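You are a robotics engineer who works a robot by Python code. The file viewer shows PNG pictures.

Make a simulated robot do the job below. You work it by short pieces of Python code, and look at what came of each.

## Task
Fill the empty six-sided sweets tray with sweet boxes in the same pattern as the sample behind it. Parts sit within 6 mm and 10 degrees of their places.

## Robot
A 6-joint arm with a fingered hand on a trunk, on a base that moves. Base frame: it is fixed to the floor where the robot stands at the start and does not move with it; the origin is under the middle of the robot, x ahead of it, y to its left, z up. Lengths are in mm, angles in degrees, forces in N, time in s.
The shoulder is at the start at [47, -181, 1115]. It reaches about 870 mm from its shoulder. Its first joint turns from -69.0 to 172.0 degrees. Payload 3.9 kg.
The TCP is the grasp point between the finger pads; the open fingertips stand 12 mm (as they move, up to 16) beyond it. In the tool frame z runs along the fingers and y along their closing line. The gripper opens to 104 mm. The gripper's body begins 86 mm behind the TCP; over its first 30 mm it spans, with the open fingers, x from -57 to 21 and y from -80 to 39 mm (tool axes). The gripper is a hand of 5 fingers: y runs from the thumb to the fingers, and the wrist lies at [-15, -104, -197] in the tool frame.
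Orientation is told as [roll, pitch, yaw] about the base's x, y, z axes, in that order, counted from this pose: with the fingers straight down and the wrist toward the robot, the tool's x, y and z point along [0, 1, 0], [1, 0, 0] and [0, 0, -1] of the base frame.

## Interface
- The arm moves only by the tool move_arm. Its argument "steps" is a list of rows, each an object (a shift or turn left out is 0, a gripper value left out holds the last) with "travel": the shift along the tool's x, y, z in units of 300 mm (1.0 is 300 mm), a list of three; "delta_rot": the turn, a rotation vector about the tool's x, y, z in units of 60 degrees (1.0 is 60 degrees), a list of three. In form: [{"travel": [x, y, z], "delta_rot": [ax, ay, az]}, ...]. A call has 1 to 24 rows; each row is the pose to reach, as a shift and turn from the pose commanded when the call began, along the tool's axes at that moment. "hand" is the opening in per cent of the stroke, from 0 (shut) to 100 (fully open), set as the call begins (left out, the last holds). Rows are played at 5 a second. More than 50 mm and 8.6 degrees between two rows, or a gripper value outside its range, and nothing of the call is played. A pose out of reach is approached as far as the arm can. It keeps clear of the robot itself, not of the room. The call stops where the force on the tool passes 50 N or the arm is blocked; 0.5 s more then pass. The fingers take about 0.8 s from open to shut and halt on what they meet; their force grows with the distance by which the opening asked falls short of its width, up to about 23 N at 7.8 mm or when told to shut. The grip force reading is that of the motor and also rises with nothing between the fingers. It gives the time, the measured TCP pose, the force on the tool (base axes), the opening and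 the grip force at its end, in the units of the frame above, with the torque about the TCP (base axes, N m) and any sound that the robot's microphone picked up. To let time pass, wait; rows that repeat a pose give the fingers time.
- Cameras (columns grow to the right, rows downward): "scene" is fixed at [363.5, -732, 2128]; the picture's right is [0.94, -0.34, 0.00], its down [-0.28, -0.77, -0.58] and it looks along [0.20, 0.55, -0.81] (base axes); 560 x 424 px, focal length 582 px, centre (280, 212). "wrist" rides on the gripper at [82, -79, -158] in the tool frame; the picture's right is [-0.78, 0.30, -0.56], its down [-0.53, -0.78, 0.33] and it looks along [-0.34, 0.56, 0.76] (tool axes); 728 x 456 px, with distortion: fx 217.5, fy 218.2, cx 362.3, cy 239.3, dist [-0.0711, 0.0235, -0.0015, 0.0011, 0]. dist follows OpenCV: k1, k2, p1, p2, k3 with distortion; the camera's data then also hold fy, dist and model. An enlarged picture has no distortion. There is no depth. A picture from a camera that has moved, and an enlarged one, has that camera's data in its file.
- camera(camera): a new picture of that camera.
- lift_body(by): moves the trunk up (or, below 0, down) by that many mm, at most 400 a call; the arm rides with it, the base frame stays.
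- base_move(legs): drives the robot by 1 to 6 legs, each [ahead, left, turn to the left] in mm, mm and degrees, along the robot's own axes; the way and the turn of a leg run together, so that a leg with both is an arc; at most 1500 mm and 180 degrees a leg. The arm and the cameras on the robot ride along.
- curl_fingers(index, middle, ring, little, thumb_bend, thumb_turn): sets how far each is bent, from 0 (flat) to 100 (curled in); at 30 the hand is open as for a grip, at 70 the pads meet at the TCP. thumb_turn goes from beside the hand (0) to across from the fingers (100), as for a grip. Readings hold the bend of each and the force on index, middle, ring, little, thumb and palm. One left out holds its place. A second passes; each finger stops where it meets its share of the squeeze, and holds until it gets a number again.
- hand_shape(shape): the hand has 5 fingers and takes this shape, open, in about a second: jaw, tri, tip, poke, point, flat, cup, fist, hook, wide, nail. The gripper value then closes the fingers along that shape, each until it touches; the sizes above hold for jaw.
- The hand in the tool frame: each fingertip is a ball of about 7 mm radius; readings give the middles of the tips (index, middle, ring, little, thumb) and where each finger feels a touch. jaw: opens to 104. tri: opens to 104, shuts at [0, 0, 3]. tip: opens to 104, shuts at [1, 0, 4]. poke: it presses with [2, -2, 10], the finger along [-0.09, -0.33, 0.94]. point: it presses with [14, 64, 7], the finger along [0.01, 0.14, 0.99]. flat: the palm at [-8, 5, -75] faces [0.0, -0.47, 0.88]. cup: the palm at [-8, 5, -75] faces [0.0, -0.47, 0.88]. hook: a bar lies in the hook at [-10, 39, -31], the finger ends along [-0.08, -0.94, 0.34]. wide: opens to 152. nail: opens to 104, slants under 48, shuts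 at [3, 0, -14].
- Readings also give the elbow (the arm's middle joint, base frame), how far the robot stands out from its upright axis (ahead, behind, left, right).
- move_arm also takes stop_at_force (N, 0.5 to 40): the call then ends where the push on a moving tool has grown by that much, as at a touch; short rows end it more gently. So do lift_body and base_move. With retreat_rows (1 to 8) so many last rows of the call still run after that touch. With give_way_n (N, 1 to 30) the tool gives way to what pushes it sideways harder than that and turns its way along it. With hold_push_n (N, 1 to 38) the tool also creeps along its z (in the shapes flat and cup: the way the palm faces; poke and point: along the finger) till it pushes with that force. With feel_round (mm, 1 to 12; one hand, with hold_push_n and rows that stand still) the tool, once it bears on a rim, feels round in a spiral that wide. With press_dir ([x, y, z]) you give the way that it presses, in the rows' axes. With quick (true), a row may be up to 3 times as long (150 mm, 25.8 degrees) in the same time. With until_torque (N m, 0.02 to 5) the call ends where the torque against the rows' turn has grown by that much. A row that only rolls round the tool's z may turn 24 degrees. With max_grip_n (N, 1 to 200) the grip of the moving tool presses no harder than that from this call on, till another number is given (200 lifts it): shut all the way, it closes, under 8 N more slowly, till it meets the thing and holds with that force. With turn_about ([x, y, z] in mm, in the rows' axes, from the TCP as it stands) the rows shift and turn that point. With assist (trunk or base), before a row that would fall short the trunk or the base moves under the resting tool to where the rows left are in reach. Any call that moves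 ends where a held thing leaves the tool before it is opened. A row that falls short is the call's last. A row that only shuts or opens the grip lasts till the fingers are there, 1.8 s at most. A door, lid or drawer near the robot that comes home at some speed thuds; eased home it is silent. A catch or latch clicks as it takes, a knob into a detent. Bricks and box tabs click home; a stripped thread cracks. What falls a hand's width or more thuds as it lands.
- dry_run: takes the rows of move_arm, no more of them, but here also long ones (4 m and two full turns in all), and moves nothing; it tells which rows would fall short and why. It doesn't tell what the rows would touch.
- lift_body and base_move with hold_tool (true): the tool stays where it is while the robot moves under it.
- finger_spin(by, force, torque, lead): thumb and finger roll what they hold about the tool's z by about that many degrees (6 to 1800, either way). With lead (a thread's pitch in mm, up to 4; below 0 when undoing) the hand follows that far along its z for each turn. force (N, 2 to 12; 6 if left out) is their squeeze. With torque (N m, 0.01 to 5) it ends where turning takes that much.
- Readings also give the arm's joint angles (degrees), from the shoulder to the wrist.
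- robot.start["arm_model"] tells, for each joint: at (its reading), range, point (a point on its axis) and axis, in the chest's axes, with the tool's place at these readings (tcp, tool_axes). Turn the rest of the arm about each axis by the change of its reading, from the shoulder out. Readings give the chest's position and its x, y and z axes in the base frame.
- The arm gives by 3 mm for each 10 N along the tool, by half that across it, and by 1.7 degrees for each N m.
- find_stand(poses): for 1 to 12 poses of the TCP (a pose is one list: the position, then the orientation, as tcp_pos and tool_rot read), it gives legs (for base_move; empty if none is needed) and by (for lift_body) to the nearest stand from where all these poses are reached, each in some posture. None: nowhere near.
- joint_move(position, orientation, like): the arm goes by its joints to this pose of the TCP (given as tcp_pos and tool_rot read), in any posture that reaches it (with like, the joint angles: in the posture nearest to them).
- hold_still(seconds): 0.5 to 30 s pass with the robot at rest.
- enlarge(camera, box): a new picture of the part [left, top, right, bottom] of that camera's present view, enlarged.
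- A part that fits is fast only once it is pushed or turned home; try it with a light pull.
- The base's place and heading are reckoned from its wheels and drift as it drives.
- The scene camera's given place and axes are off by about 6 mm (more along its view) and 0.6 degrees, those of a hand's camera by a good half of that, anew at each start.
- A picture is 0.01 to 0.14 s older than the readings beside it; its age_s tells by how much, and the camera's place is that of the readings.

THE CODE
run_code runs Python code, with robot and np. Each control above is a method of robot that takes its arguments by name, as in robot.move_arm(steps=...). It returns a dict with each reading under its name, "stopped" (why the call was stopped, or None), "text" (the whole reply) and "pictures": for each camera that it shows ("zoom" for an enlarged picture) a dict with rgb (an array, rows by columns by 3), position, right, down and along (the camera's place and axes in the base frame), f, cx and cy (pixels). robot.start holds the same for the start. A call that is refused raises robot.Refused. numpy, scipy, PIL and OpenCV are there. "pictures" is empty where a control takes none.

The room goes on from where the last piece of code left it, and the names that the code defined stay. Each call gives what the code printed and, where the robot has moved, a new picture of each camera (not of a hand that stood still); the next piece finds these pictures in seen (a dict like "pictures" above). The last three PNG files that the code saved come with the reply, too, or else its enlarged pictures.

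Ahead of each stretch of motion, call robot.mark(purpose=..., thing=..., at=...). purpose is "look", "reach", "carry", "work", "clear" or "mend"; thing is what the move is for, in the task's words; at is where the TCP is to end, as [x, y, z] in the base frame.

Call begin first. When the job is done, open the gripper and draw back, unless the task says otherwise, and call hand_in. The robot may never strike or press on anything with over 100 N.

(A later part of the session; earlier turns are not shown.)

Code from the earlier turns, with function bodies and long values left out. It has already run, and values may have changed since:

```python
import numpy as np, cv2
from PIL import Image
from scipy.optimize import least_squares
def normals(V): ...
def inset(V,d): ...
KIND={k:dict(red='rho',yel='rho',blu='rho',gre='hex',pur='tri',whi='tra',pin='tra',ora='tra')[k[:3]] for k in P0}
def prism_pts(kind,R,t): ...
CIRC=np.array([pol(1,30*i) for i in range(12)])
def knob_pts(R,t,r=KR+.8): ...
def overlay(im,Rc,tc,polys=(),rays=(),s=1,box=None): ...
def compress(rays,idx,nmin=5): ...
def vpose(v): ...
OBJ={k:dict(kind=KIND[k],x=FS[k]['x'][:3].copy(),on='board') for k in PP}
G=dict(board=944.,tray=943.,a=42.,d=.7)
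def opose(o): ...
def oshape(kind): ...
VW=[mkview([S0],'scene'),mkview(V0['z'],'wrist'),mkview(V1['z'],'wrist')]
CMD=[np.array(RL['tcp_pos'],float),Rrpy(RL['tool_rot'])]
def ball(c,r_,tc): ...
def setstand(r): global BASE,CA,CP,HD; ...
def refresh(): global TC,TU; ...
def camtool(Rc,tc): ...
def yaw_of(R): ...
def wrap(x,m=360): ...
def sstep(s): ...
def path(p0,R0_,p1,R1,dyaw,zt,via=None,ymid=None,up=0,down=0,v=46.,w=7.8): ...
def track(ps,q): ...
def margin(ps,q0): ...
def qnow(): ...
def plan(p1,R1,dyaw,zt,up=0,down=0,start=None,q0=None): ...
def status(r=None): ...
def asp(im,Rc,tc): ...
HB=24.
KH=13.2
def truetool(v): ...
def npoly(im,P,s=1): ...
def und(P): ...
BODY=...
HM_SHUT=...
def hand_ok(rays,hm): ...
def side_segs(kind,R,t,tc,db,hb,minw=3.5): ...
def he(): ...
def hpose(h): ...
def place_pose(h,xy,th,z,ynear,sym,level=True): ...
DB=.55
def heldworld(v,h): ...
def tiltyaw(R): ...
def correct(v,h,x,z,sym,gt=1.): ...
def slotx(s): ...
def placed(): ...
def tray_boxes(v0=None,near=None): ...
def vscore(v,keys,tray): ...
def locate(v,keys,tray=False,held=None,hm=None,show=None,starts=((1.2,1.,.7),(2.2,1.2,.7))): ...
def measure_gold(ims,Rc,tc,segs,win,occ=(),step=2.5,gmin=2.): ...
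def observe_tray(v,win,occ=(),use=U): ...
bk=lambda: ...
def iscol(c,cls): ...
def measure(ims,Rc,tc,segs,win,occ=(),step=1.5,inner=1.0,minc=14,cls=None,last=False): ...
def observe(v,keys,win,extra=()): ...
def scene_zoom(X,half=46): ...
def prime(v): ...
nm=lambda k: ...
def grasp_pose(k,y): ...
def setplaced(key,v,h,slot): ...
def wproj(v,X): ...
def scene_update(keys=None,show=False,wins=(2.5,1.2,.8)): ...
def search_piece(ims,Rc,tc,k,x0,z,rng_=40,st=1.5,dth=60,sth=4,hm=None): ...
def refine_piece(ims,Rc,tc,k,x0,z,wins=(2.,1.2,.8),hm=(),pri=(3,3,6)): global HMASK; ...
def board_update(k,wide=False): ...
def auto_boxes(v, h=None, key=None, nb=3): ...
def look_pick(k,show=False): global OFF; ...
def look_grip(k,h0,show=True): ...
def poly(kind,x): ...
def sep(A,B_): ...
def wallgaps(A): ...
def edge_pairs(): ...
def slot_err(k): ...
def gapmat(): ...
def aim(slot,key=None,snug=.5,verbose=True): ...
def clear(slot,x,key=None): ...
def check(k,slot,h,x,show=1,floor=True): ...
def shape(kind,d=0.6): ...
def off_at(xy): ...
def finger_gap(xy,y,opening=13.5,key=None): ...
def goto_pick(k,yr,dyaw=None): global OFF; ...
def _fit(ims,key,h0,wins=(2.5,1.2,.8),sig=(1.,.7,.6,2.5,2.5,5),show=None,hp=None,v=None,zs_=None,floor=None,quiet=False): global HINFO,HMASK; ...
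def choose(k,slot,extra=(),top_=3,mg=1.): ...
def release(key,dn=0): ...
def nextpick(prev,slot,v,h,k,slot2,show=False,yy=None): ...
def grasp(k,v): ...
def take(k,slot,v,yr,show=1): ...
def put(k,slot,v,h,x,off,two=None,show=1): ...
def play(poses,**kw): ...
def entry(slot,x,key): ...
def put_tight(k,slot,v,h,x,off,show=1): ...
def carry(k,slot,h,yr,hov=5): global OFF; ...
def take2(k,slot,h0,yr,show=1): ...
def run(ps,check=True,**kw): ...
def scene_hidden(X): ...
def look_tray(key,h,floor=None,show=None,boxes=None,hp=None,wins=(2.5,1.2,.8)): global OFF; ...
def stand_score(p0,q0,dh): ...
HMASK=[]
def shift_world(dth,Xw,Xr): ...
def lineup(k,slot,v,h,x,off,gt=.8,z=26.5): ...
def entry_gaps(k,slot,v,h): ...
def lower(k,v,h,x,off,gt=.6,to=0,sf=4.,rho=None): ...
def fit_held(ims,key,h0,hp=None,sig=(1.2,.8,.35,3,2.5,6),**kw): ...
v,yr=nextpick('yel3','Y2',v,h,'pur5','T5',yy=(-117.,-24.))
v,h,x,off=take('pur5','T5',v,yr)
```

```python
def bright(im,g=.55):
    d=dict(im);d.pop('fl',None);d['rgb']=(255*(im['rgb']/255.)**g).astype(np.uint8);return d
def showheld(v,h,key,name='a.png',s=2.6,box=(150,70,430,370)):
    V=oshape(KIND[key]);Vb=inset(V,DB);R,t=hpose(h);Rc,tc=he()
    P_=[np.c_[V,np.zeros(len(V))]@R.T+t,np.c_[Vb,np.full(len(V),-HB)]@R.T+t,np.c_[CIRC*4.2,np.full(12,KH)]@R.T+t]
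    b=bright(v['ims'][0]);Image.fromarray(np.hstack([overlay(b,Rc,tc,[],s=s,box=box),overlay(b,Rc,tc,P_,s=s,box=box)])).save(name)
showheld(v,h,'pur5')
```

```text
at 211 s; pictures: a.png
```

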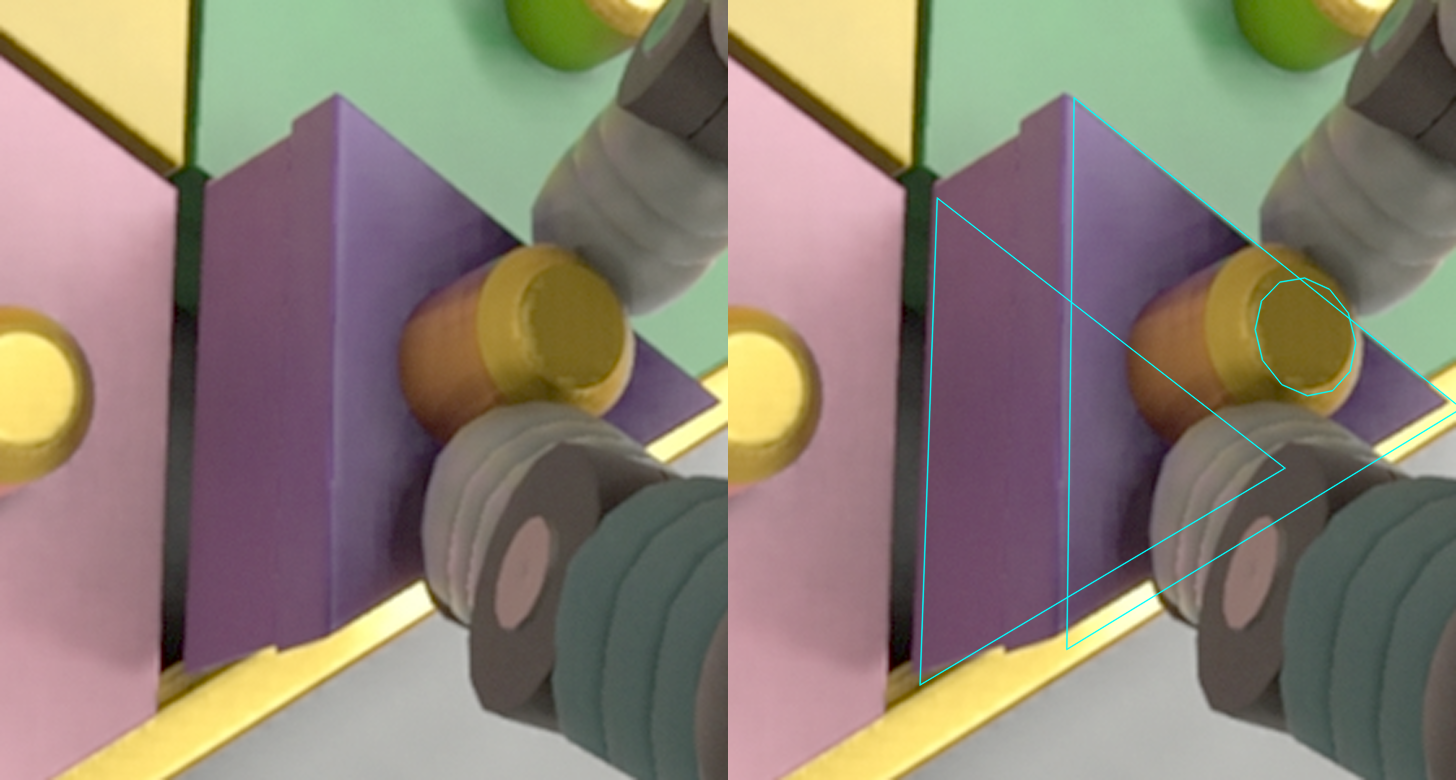

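```python
HM_SMALL=[BODY]
def local_segs(kind,cl):
    # cl: camera position in the box frame
    V=oshape(kind);N=normals(V);Vb=inset(V,DB);Vs=inset(V,-.05);n=len(V);out=[];z=lambda P,zz:np.r_[P,zz]
    wv=[HB*((cl[:2]-(V[i]+V[(i+1)%n])/2)@N[i])/cl[2] for i in range(n)]
    for i in range(n):
        j=(i+1)%n;N3=np.r_[N[i],0]
        if wv[i]<.3:out.append((z(Vs[i],0),z(Vs[j],0),N3,.12,'top'))
        else:out.append((z(V[i],0),z(V[j],0),N3,.3 if wv[i]>2 else .4,'in'))
        if wv[i]>3:out.append((z(Vb[i],-HB),z(Vb[j],-HB),N3,.18,'bot'))
        p=(i-1)%n
        if (wv[i]>0)!=(wv[p]>0) and max(wv[i],wv[p])>5:
            d=cl[:2]-Vb[i];o=np.array([d[1],-d[0]])/np.linalg.norm(d);o*=np.sign(o@(N[i]+N[p]))
            out.append((z(Vb[i]-.12*o,-5),z(Vb[i]-.12*o,-HB-1),np.r_[o,0],.25,'ver'))
    return out
def _fit(ims,key,h0,wins=(2.5,1.2,.8),sig=(1.,.7,.6,2.5,2.5,5),show=None,hp=None,v=None,zs_=None,floor=None,quiet=False):
    global HMASK,HINFO
    kind=KIND[key];cls=key[:3];h=np.array(h0,float);V=oshape(kind);Vb=inset(V,DB);hp=h.copy() if hp is None else np.array(hp,float)
    for im in list(ims)+([zs_] if zs_ is not None else []):
        if 'br' not in im:im['br']=bright(im,.75) if cls!='whi' else dict(im)
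    cams=[([i_['br'] for i_ in ims],)+he()+(HM_SHUT if cls in('whi','yel') else HM_SMALL,1.)];occw=[]
    if v is not None:
        _,tw,RT,pT=heldworld(v,h)
        if zs_ is not None:Rs_,ts_=vpose(VW[0]);cams.append(([zs_['br']],RT.T@Rs_,RT.T@(ts_-pT),[],1.6))
        if tw[2]-HB<G['tray']:
            for k in placed():
                if k!=key and np.linalg.norm(OBJ[k]['x'][:2]-tw[:2])<85:occw.append(((prism_pts(OBJ[k]['kind'],*opose(OBJ[k]))-pT)@RT,(np.r_[OBJ[k]['x'][:2],0]-np.r_[tw[:2],0])@RT))
    for w in wins:
        R,t=hpose(h);rows=[];shw=[];cnt=[]
        zb=1e9 if v is None else (pT+RT@t)[2]-G['tray']
        for im_,Rc,tc,hm,sf in cams:
            HMASK=hm;ls=local_segs(kind,R.T@(tc-t));rr=[];c0=len(rows)
            for modes in(('top','in'),('bot','ver')):
                if modes[0]=='bot' and zb<3:continue
                sg=[s for s in ls if s[4] in modes]
                if not sg:continue
                ws=[(R@s[0]+t,R@s[1]+t,R@s[2]) for s in sg]
                if modes[0]=='top':r1,i1=measure(im_,Rc,tc,ws,w,occ=[knob_pts(R,t)],step=.8,cls=cls,minc=16)
                else:r1,i1=measure(im_,Rc,tc,ws,min(w+.3,2),inner=.6,minc=16,step=.8,cls=cls,last=True,occ=[o for o,d in occw if d@(tc-t)>0])
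                rr.append(r1)
                for i,ry,wt in(compress(r1,i1,6) if len(i1) else []):rows.append((sg[i][0],sg[i][1],Rc@ry/np.linalg.norm(ry),tc,wt/sg[i][3]/sf))
            shw.append(rr);cnt.append((len(rows)-c0)//2)
        A_,B_,D_,C_,W_=[np.array([r_[i] for r_ in rows]) for i in range(5)]
        Rp,tp=hpose(hp);kp=tp+Rp[:,2]*9
        def f(x):
            R,t=hpose(x);n=np.cross(D_,(B_-A_)@R.T);n/=np.linalg.norm(n,axis=1)[:,None]
            fl=[] if floor is None else np.r_[((pT+RT@t)[2]-floor)/.2,(RT@R)[:2,2]/.006]
            return np.r_[((A_@R.T+t-C_)*n).sum(1)*W_,(t+R[:,2]*9-kp)/sig[:3],(x[3:]-hp[3:])/sig[3:],fl]
        s=least_squares(f,h,loss='soft_l1' if w>1 else 'cauchy',f_scale=2.5);h=s.x
    sd=np.sqrt(np.diag(np.linalg.inv(s.jac.T@s.jac)));n=len(rows)
    HINFO=dict(sd=sd,score=(np.exp(-(s.fun[:n]/2)**2)*np.minimum(1,W_/4)).sum(),n=n)
    if not quiet:print('held',h,'+-',sd.round(1),'edges',cnt,'res',np.sort(np.abs(s.fun[:n]))[-3:].round(1))
    HMASK=[];R,t=hpose(h)
    if show:
        P_=[np.c_[V,np.zeros(len(V))]@R.T+t,np.c_[Vb,np.full(len(V),-HB)]@R.T+t,np.c_[CIRC*4.2,np.full(12,KH)]@R.T+t]
        o=[overlay(c[0][0],c[1],c[2],P_,rr,s=1.3) for c,rr in zip(cams,shw)]
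        o=[o[0][:560,50:700]]+[i_[110:440,190:540] for i_ in o[1:]]
        if len(o)>1:o[1]=cv2.resize(o[1],(594,560),interpolation=cv2.INTER_CUBIC)
        Image.fromarray(np.hstack(o)).save(show)
    return h
hp=np.array([2.6,-2.2,12.2,0,2.5,171.7])
hw=fit_held(v['ims'][:1],'pur5',hp,v=v);entry_gaps('pur5','T5',v,hw)
h=fit_held(v['ims'][:1],'pur5',hp,v=v,zs_=v['zc'],show='b.png');entry_gaps('pur5','T5',v,h);showheld(v,h,'pur5');correct(v,h,x,G['tray'],120);
```

```text
held [  3.73  -3.53  12.31   2.63   4.44 172.85] +- [0.3 0.3 0.4 1.4 2.1 0.9] edges [3] res [0.5 0.5 1.1]
bottom z 4.2 tilt [1.19 3.38] yaw err 0.5 gaps at bottom {'P2': -1.41, 'G0': 2.55, 'Y2': 3.1, 'w5': 1.34} ff [2.3, 2.3]
held [  3.7   -3.41  12.62   1.7    4.3  172.37] +- [0.1 0.1 0.2 0.7 0.8 0.4] edges [3, 6] res [1.4 1.4 1.5]
bottom z 3.9 tilt [0.45 2.79] yaw err 0.0 gaps at bottom {'P2': -0.78, 'G0': 2.48, 'Y2': 2.69, 'w5': 1.3} ff [2.3, 2.3]
held at [483.33 184.32 970.61] yaw err 0.31 tilt [0.45 2.79] xy err [-0.83  0.28] true-cmd [ 1.48 -0.72 -0.47] [ 0.08  0.21 -0.01]
at 211 s; pictures: b.png, a.png
```

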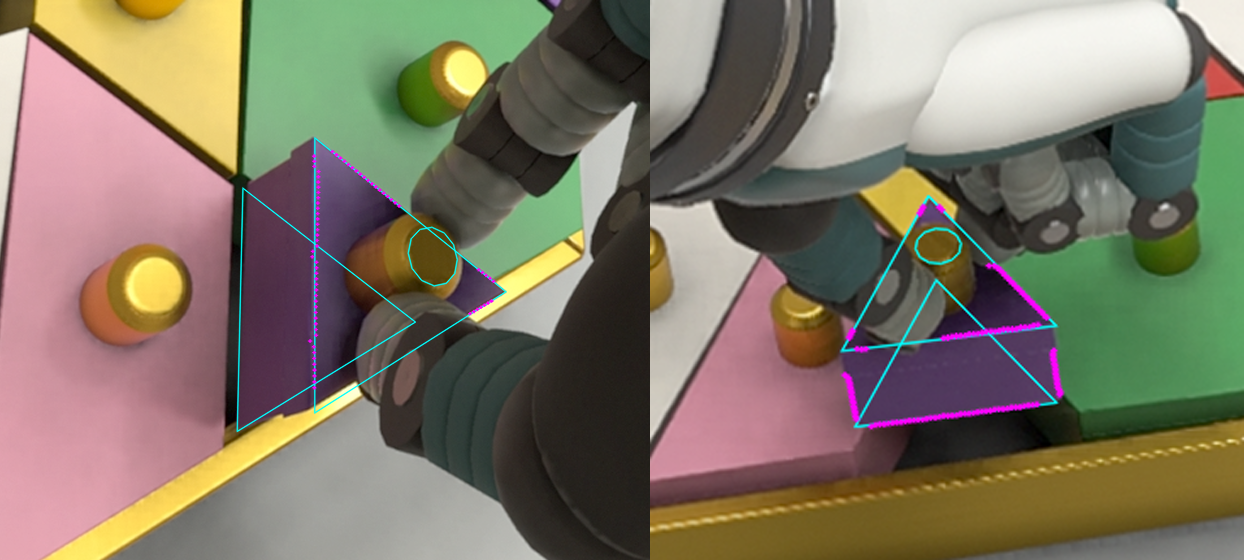

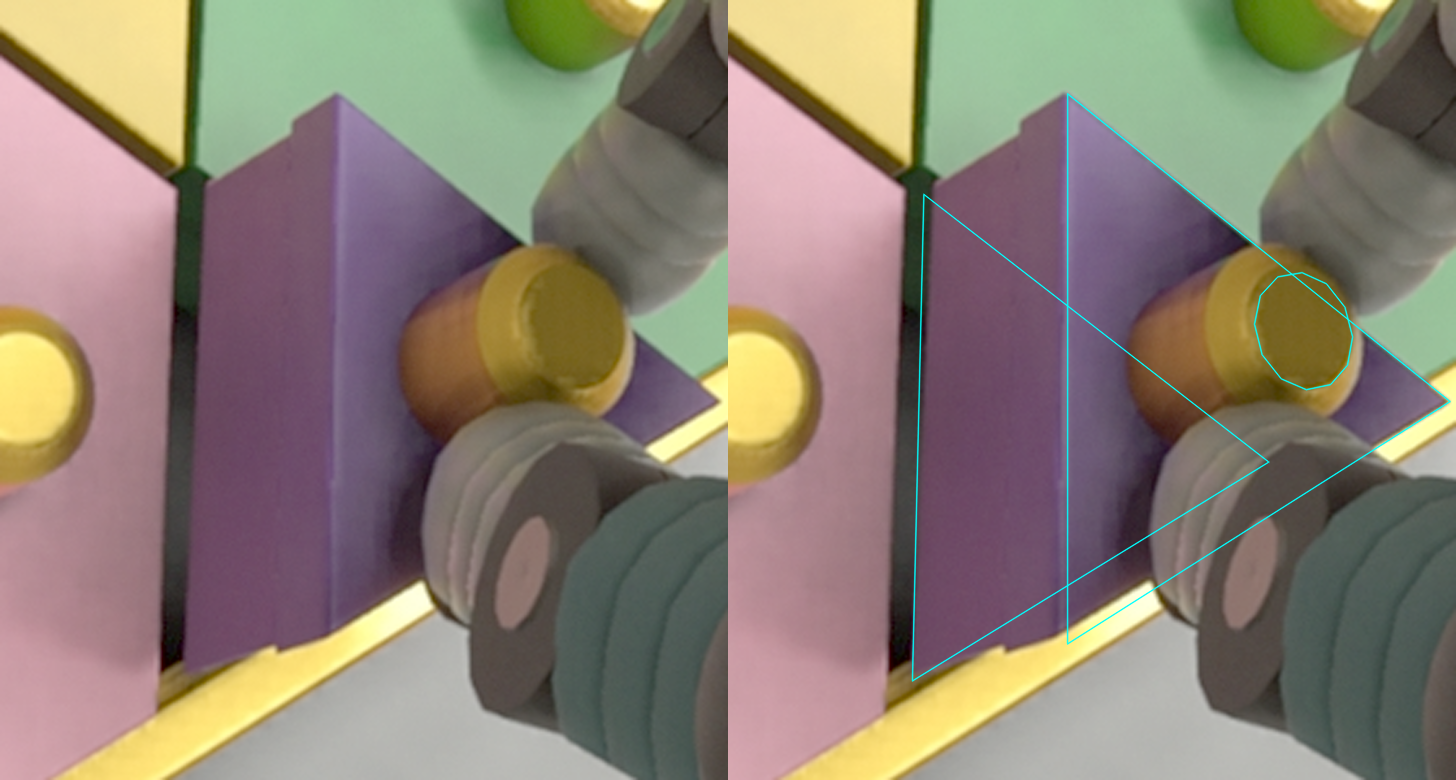

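```python
import inspect
h2=h.copy();h2[3],h2[4]=0.7,3.2
for hh in (h,h2):
    correct(v,hh,x+np.r_[off,0],G['tray']+26.5,120);entry_gaps('pur5','T5',v,hh)
robot.enlarge(camera='wrist',box=[280,160,520,340])
showheld(v,h2,'pur5')
```

```text
held at [483.33 184.32 970.61] yaw err 0.31 tilt [0.45 2.79] xy err [-0.54  0.36] true-cmd [ 1.48 -0.72 -0.47] [ 0.08  0.21 -0.01]
bottom z 3.9 tilt [0.45 2.79] yaw err 0.0 gaps at bottom {'P2': -0.78, 'G0': 2.48, 'Y2': 2.69, 'w5': 1.3} ff [2.3, 2.3]
held at [483.33 184.32 970.61] yaw err 0.30 tilt [0.13 1.35] xy err [-0.54  0.36] true-cmd [ 1.48 -0.72 -0.47] [ 0.08  0.21 -0.01]
bottom z 3.9 tilt [0.13 1.35] yaw err -0.0 gaps at bottom {'P2': -0.21, 'G0': 1.96, 'Y2': 2.17, 'w5': 1.25} ff [2.3, 2.3]
at 211 s; pictures: a.png
```

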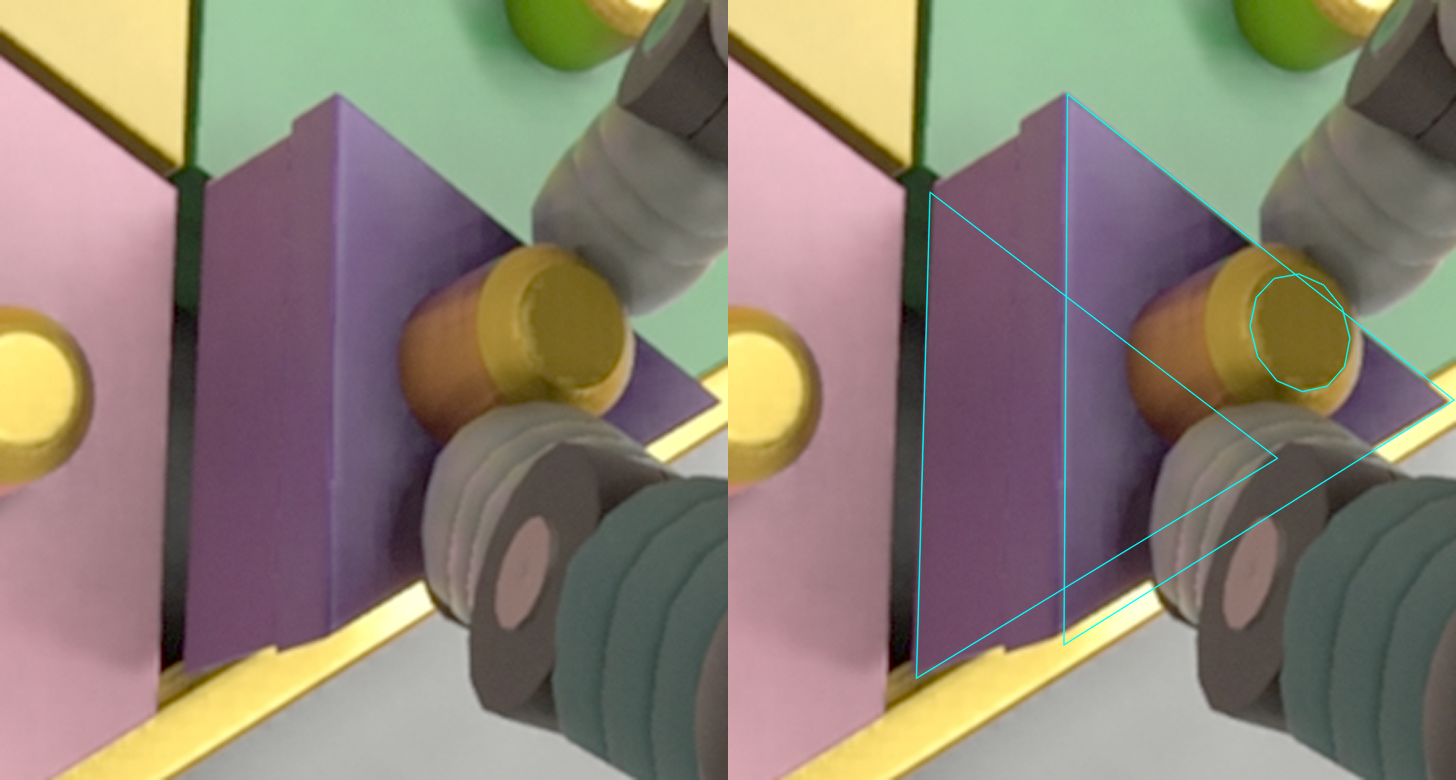

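```python
h=h2
robot.mark(purpose='carry',thing=nm('pur5'),at=(CMD[0]-[0,0,28]).round().tolist())
v,h=put_tight('pur5','T5',v,h,x,off)
```

```text
F [0.4, -0.5, -0.8] ff [2.4, 2.4]
score 64.9 locate n 70 mad 0.05 d [ 0.77 -0.26  1.44 -0.06  0.    0.01] bad []
held [  4.    -3.32  12.86   0.67   3.78 171.54] +- [0.1 0.1 0.2 0.7 0.9 0.3] edges [3, 6] res [1.7 2.1 2.4]
held at [484.51 184.71 961.79] yaw err -0.56 tilt [-0.4   0.91] xy err [0.35 0.67] true-cmd [ 1.88 -0.23  0.96] [0.06 0.39 0.26]
vs nominal [ 0.59  0.49 -0.86] gaps {'P2': 0.69, 'G0': 0.51, 'Y2': 0.83, 'w5': 1.53}
F [0.2, -0.6, 0.4] ff [2.4, 2.7]
score 66.9 locate n 74 mad 0.04 d [ 1.52 -1.69  0.56 -0.06  0.03 -0.07] bad []
held [  4.69  -3.17  12.75   1.77   5.14 172.12] +- [0.2 0.2 0.3 1.  1.5 0.5] edges [3, 2] res [0.9 1.2 1.3]
held at [484.71 184.32 942.84] yaw err 0.03 tilt [0.2  2.05] xy err [0.55 0.29] true-cmd [ 2.16 -0.78  0.81] [ 0.07  0.13 -0.32]
vs nominal [ 0.79  0.11 -0.27] gaps {'P2': 1.29, 'G0': 0.25, 'Y2': 1.01, 'w5': 1.39}
at 213 s; pictures: scene, wrist, a.png
```

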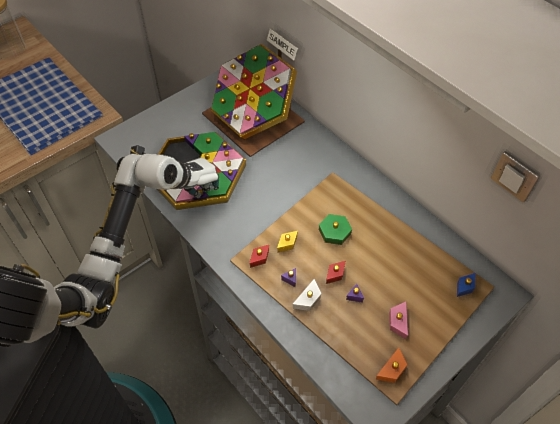

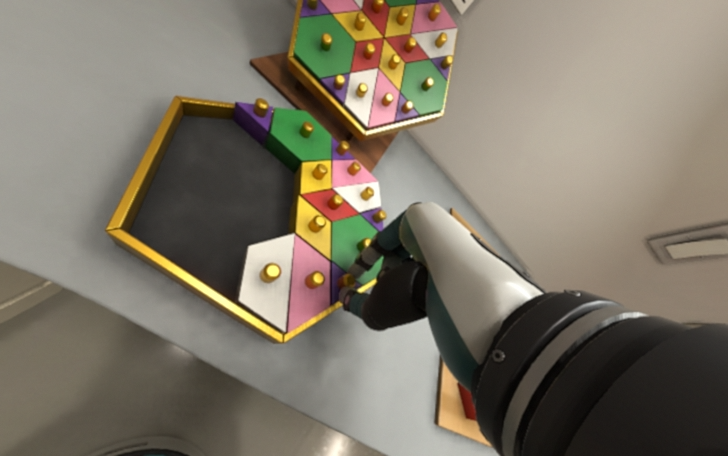

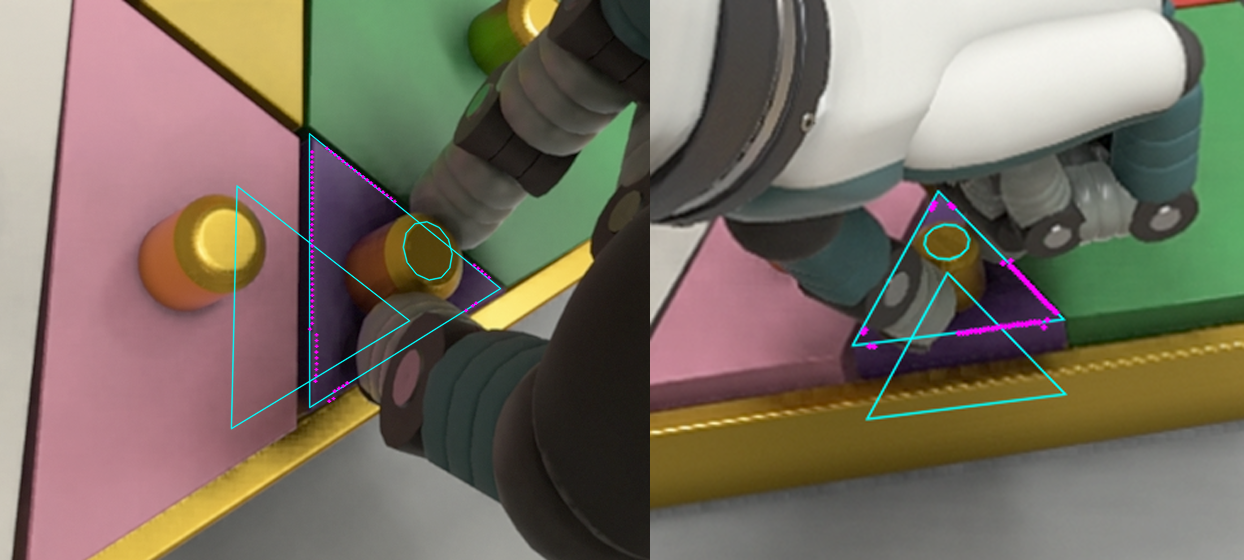

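```python
v,yr=nextpick('pur5','T5',v,h,'red1','R1',show=True)
```

```text
board red1 [-0.01 -0.05 -0.05] edges 4 res 0.09
red1 R1 [(1.18, -25.0, 27.0, 9.0, 0.0, 2.0), (1.2, -30.0, 22.0, 9.0, 5.0, 2.0), (1.2, -20.0, 32.0, 9.0, -5.0, 2.0)]
release to 20
plan rows 8 margin 6.5 dq 12.7 via (0, 0) q [ -3.  45. 112.  23. -74.  41.]
pink1   P2 err (-0.5 -1.1 -0.1) moved (-0.0 0.0 -0.0) edges 4 res 0.12
green3  G0 err (0.6 -0.8 -1.2) moved (-0.0 -0.0 0.0) edges 6 res 0.11
yel3    Y2 err (0.2 -0.7 0.2) moved (-0.0 -0.0 -0.0) edges 4 res 0.06
pur5    T5 err (1.0 -1.0 -0.8) moved (0.3 -1.1 -0.5) edges 3 res 0.06
white2  W2 err (0.3 -0.2 -1.1) moved (0.0 0.0 -0.0) edges 4 res 0.09
score 9.7 locate n 16 mad 0.11 d [-0.1   0.19  0.88  0.01  0.11 -0.02] bad [("('red1', np.int64(3))", 0.6)]
target red1 [ 0.17 -0.16 -0.27] edges 4 res 0.54
OFF [ 0.18 -0.78 -2.08] [-0.03  0.04 -0.26]
at 218 s; pictures: scene, wrist, a.png
```

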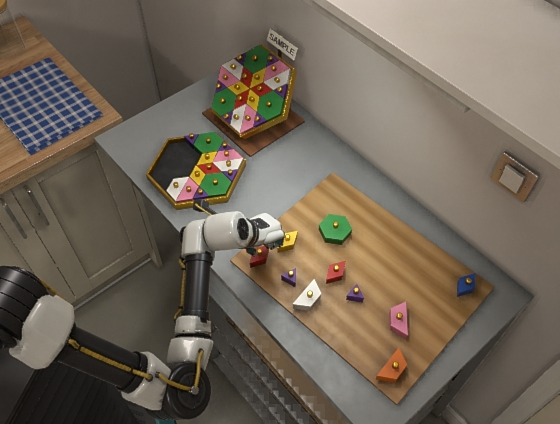

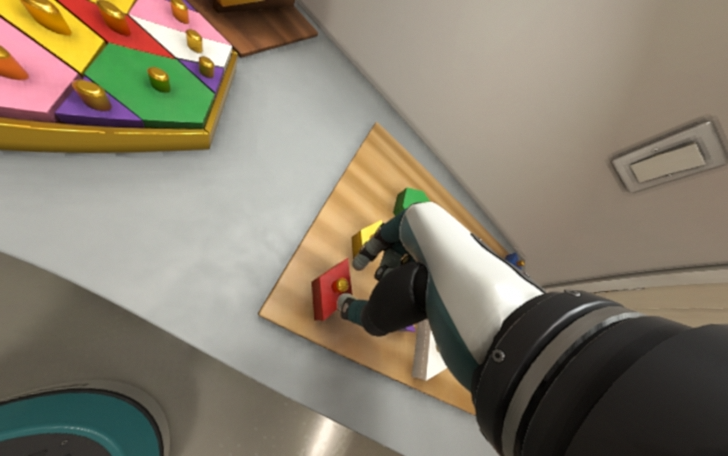

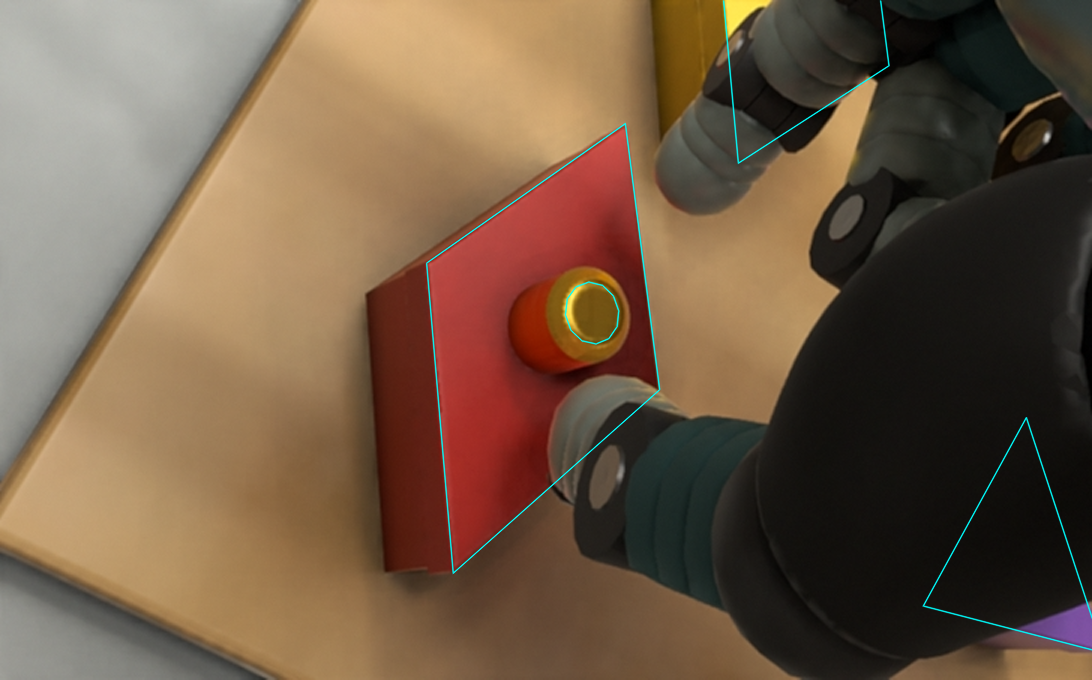

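```python
v,h,x,off=take('red1','R1',v,yr);print(x,off);entry_gaps('red1','R1',v,h)
```

```text
descend by [ -0.02  -0.5  -18.04] knob off by [ 0.35 -0.41  2.15] ff 0.0 0.1 Fz -0.1
w 12.4 ff [0.3, 0.4]
ff [5.1, 4.8]
aim R1 [ 1.13 -0.46  0.64] gaps {'R0': 2.38, 'Y0': 0.89, 'T2': 2.52, 'Y2': 2.54, 'G1': 0.94} future min 0.92 entry [-1.93  0.52] -> 1.91
entry [-2.22  0.6 ] {'R0': 4.06, 'Y0': 3.02, 'T2': 2.36, 'Y2': 2.18, 'G1': 2.76}
yaw -25 -> 27
plan rows 12 margin 18.3 dq 11.7 via (0, 0) q [ 50.   1.  55.  19. -70. -29.]
finger gaps {} ff [1.4, 1.3]
score 70.4 locate n 84 mad 0.05 d [ 2.34 -0.67  1.26 -0.07 -0.09 -0.13] bad []
held [   2.98   -4.23   12.88   -1.85    4.32 -181.67] +- [0.1 0.2 0.2 0.4 0.6 0.2] edges [7, 8] res [1.8 1.8 1.9]
held at [501.18 314.14 970.22] yaw err -2.49 tilt [-2.42 -1.22] xy err [-0.39 -2.26] true-cmd [ 0.51 -0.55 -0.59] [0.3  0.19 0.03]
[503.79 315.81  82.57] [-2.22  0.6 ]
bottom z 3.5 tilt [-2.42 -1.22] yaw err -1.8 gaps at bottom {'R0': 3.21, 'Y0': 0.58, 'T2': 4.0, 'Y2': 1.38, 'G1': 2.61} ff [1.4, 1.3]
at 224 s; pictures: scene, wrist, a.png
```

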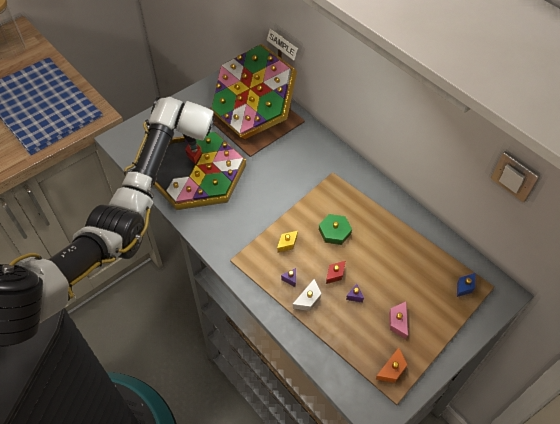

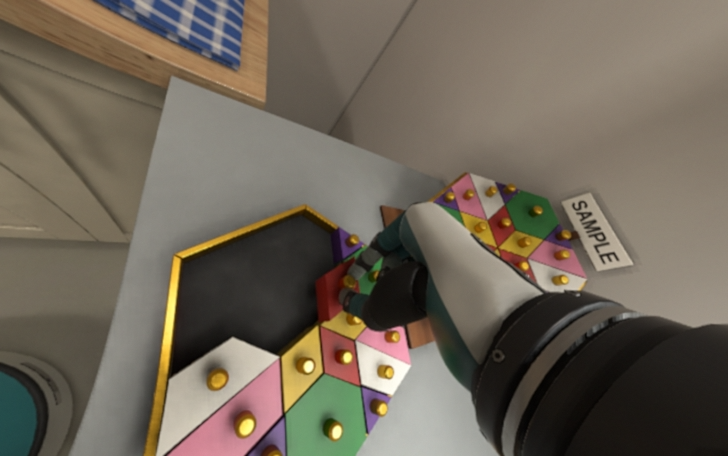

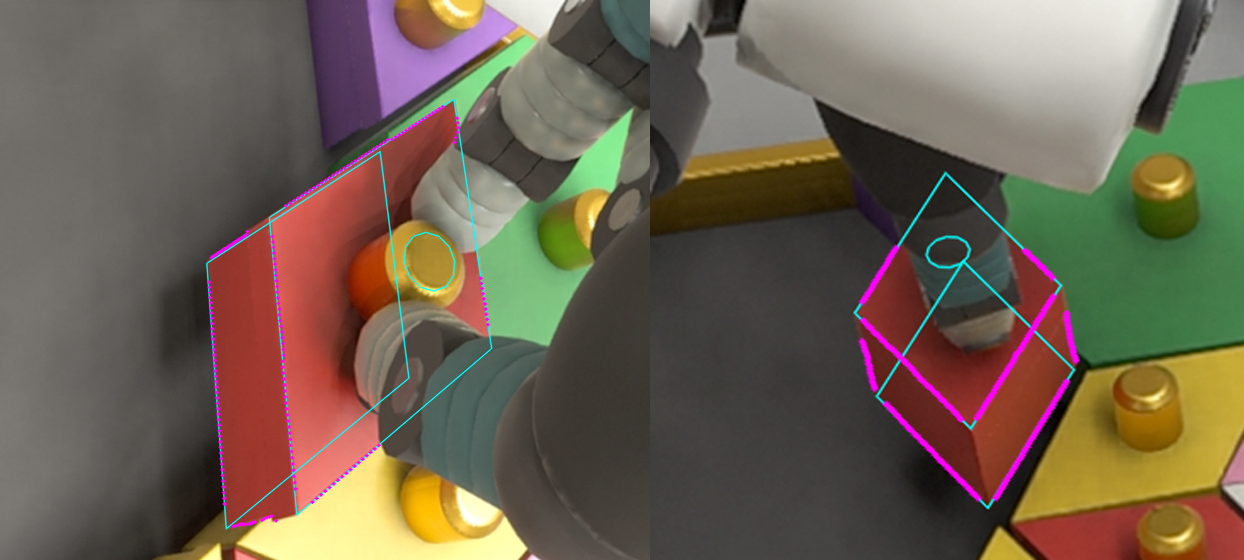

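```python
v,h=put('red1','R1',v,h,x,off)
```

```text
F [-0.2, -0.6, -1.1] ff [0.8, 0.9]
score 63.5 locate n 74 mad 0.04 d [ 1.36  0.02  0.69 -0.01 -0.02 -0.02] bad []
held [   3.03   -3.98   13.31   -2.2     2.61 -181.17] +- [0.1 0.2 0.2 0.5 0.6 0.3] edges [6, 6] res [0.8 1.7 2.1]
held at [503.46 316.85 951.48] yaw err 0.28 tilt [ 1.43 -0.79] xy err [-0.33  1.04] true-cmd [ 1.2  -0.23  0.93] [ 0.23  0.07 -0.13]
vs nominal [0.8  0.58 0.93] gaps {'R0': 3.36, 'Y0': 1.83, 'T2': 1.47, 'Y2': 2.8, 'G1': 0.89}
F [0.8, 1.2, 0.3] ff [1.1, 0.8]
score 62.9 locate n 72 mad 0.04 d [ 1.11 -0.77  1.1   0.   -0.11 -0.02] bad []
held [   2.92   -4.27   13.02   -1.83    3.71 -180.32] +- [0.1 0.2 0.3 0.8 0.9 0.4] edges [4, 4] res [0.5 0.5 0.8]
held at [503.66 315.39 943.2 ] yaw err 1.13 tilt [-0.06 -0.1 ] xy err [-0.13 -0.42] true-cmd [ 0.39 -0.53  0.87] [ 0.15 -0.07  0.12]
vs nominal [ 0.99 -0.87  1.77] gaps {'R0': 1.96, 'Y0': 0.93, 'T2': 2.08, 'Y2': 2.87, 'G1': 1.13}
at 226 s; pictures: scene, wrist, a.png
```

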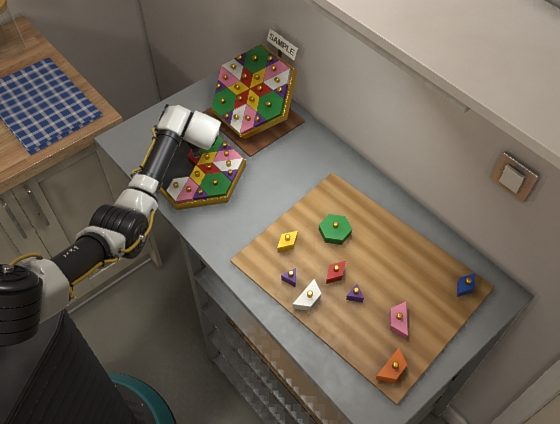

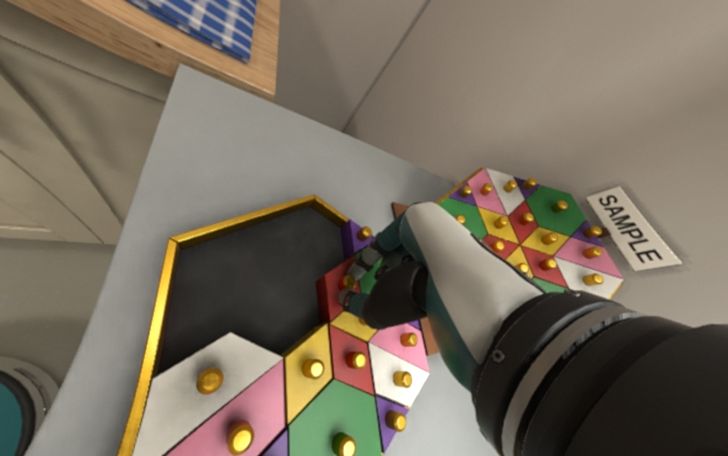

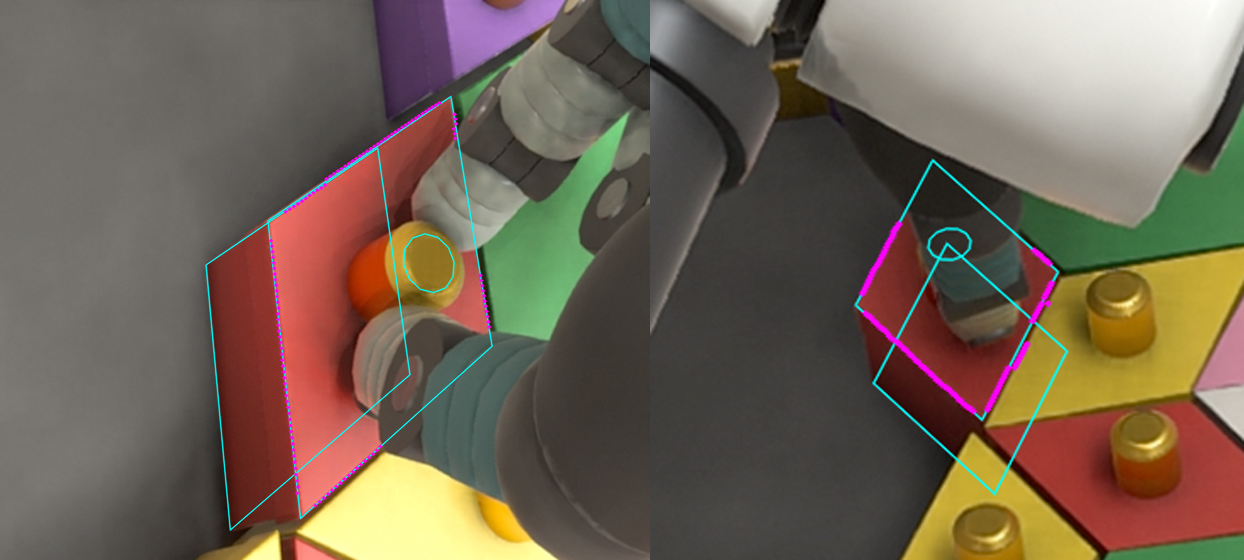

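```python
print(choose('white1','W1',top_=6));print(choose('pink2','P1',top_=6))
v,yr=nextpick('red1','R1',v,h,'white1','W1',show=True)
```

```text
white1 W1 [(3.6, -80.0, -1.0, 3.0, -32.0, 1.0), (3.74, -85.0, -6.0, 1.8, -27.0, 2.0), (4.78, -90.0, -11.0, 0.9, -22.0, 2.0), (6.92, -95.0, -16.0, 0.1, -17.0, 1.0)]
(-80.0, np.float64(-1.0))
pink2 P1 [(1.75, -50.0, -4.0, 9.0, 152.0, 2.0), (1.89, -55.0, -9.0, 9.0, 157.0, 2.0), (2.03, -60.0, -14.0, 9.0, 162.0, 2.0), (2.17, -65.0, -19.0, 9.0, 167.0, 2.0), (2.31, -70.0, -24.0, 9.0, 172.0, 2.0), (2.81, -45.0, 1.0, 9.0, 147.0, 1.0)]
(-50.0, np.float64(-4.0))
board white1 [ 0.04 -0.   -0.05] edges 4 res 0.07
white1 W1 [(3.6, -80.0, -1.0, 3.0, -32.0, 1.0), (3.74, -85.0, -6.0, 1.8, -27.0, 2.0), (4.78, -90.0, -11.0, 0.9, -22.0, 2.0)]
release to 20
plan rows 17 margin 8.7 dq 11.0 via (0, 0) q [ -8.  58. 102.  20. -88.  91.]
red1    R1 err (1.3 -1.0 1.5) moved (0.3 -0.1 -0.3) edges 4 res 0.07
red3    R0 err (1.2 -1.4 -0.3) moved (0.0 0.0 -0.0) edges 4 res 0.14
yel2    Y0 err (0.9 -0.8 2.0) moved (0.0 -0.0 0.0) edges 4 res 0.07
pur3    T2 err (-0.1 0.5 0.0) moved (0.2 -0.1 -0.0) edges 3 res 0.04
yel3    Y2 err (0.2 -0.7 0.3) moved (-0.0 0.0 0.0) edges 4 res 0.06
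green2  G1 err (0.8 0.1 0.8) moved (0.1 -0.0 -0.0) edges 6 res 0.13
score 20.1 locate n 26 mad 0.07 d [ 0.89 -0.85  1.58 -0.04 -0.05 -0.12] bad [("('pur1', np.int64(1))", 0.5)]
target white1 [-0.1  -0.05 -0.04] edges 3 res 0.12
OFF [ 1.09 -2.26  0.5 ] [ 0.1   0.39 -0.08]
at 233 s; pictures: scene, wrist, a.png
```

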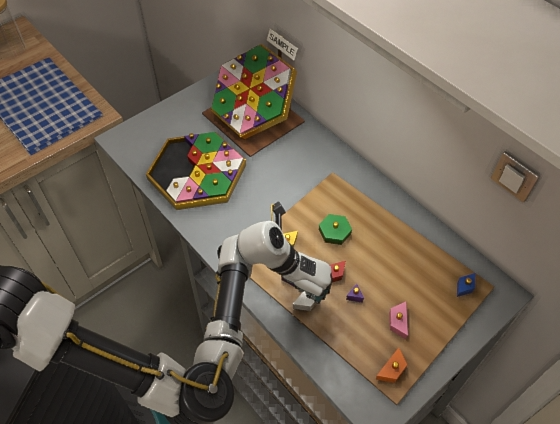

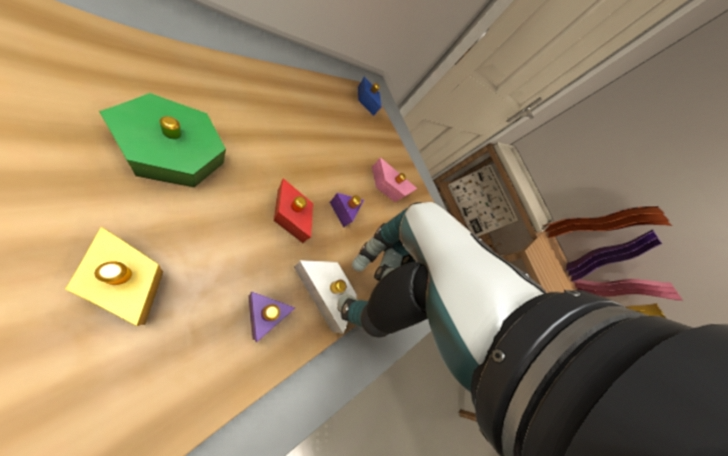

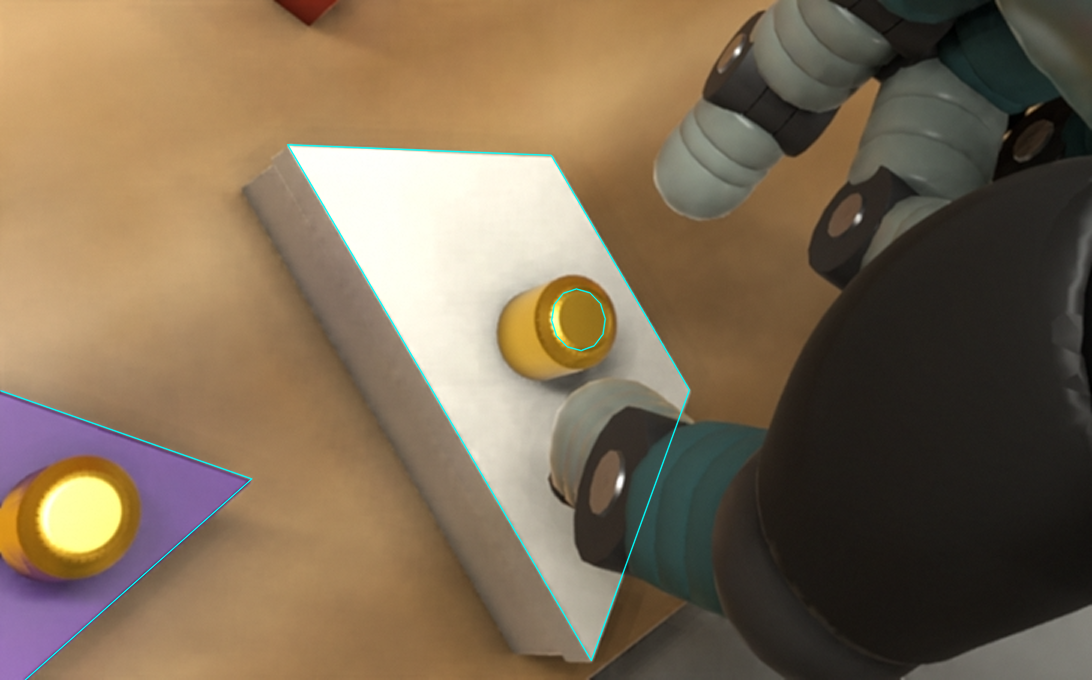

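```python
v,h,x,off=take('white1','W1',v,yr);print(x,off);entry_gaps('white1','W1',v,h)
```

```text
descend by [ -0.93   0.38 -20.96] knob off by [ 0.67 -0.27 -0.64] ff 0.1 0.0 Fz 0.0
w 12.6 ff [16.4, 16.2]
aim W1 [ 0.69 -0.28  0.19] gaps {'R1': 1.21, 'T2': 0.59, 'G1': 1.26, 'w2': 1.43, 'w3': 2.51} future min 1.05 entry [-1.3  -0.75] -> 1.77
entry [-1.99 -1.15] {'R1': 2.09, 'T2': 2.87, 'G1': 3.27, 'w2': 2.85, 'w3': 1.65}
yaw -80 -> -1
plan rows 16 margin 8.6 dq 11.9 via (0, 0) q [ 52.  -9.  45. -11. -59.   8.]
finger gaps {'T2': 2.5} ff [8.5, 8.7]
score 37.8 locate n 48 mad 0.06 d [ 1.86 -0.02  3.28 -0.02 -0.01 -0.17] bad [("('pink3', np.int64(0))", 0.7)]
held [  3.75  -0.71  11.97  -1.25   1.92 -34.85] +- [0.1 0.2 0.2 0.6 0.5 0.3] edges [6, 7] res [1.6 1.6 2.3]
held at [482.4  366.07 970.69] yaw err -3.28 tilt [-0.67 -1.2 ] xy err [0.65 2.53] true-cmd [ 1.04  0.23 -1.13] [-0.11  0.21 -0.06]
[483.75 364.69  22.11] [-1.99 -1.15]
bottom z 3.9 tilt [-0.67 -1.2 ] yaw err -3.1 gaps at bottom {'R1': 2.32, 'T2': -0.07, 'G1': 2.64, 'w2': -1.42, 'w3': 1.53} ff [8.5, 8.7]
at 240 s; pictures: scene, wrist, a.png
```

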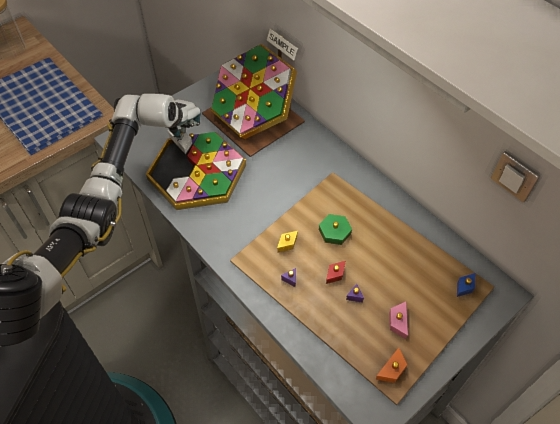

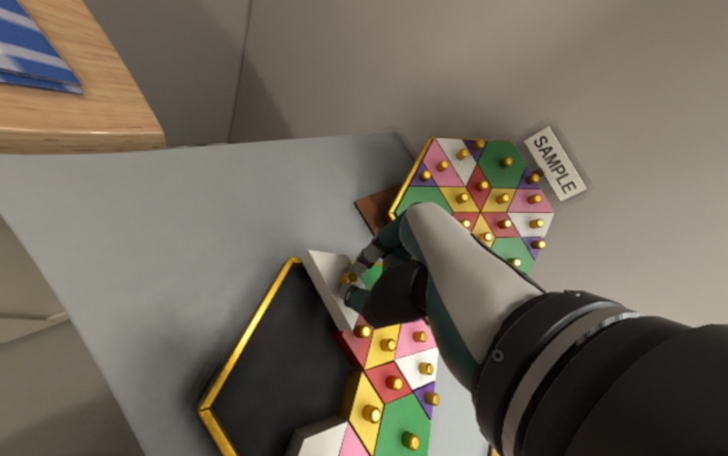

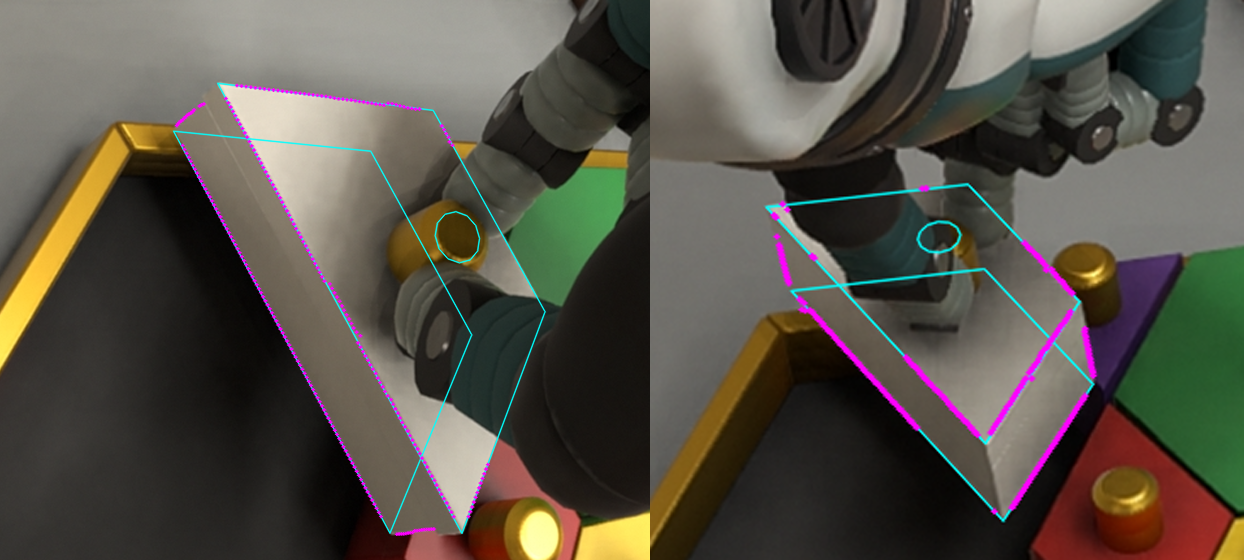

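```python
v,h=put('white1','W1',v,h,x,off)
```

```text
F [0.1, -0.1, -0.7] ff [6.3, 6.1]
score 37.8 locate n 46 mad 0.04 d [ 0.16 -1.08  0.47 -0.03  0.06 -0.06] bad []
held [  4.    -0.95  12.16   0.1    1.12 -31.31] +- [0.1 0.2 0.2 0.5 0.4 0.3] edges [5, 5] res [0.8 1.1 1.3]
held at [483.49 363.68 950.76] yaw err 3.56 tilt [1.54 0.71] xy err [-0.26 -1.  ] true-cmd [ 1.81 -0.47 -0.37] [ 0.17  0.14 -0.05]
vs nominal [ 0.42 -1.28  3.75] gaps {'R1': -0.49, 'T2': 0.04, 'G1': 1.19, 'w2': 2.21, 'w3': 2.69}
F [-0.3, 0.4, 0.3] ff [6.3, 6.2]
score 31.2 locate n 46 mad 0.08 d [ 0.74 -1.92  1.8  -0.14  0.13 -0.2 ] bad []
held [  4.04  -0.93  12.07   0.19   1.56 -30.4 ] +- [0.2 0.2 0.2 0.6 0.4 0.4] edges [4, 4] res [0.6 0.9 1. ]
held at [485.07 364.28 942.72] yaw err 0.89 tilt [0.4  0.38] xy err [ 1.32 -0.41] true-cmd [ 2.28 -0.96 -0.2 ] [-0.23  0.14 -0.07]
vs nominal [ 2.01 -0.69  1.08] gaps {'R1': -0.04, 'T2': -0.77, 'G1': 0.03, 'w2': 1.58, 'w3': 3.73}
at 242 s; pictures: scene, wrist, a.png
```

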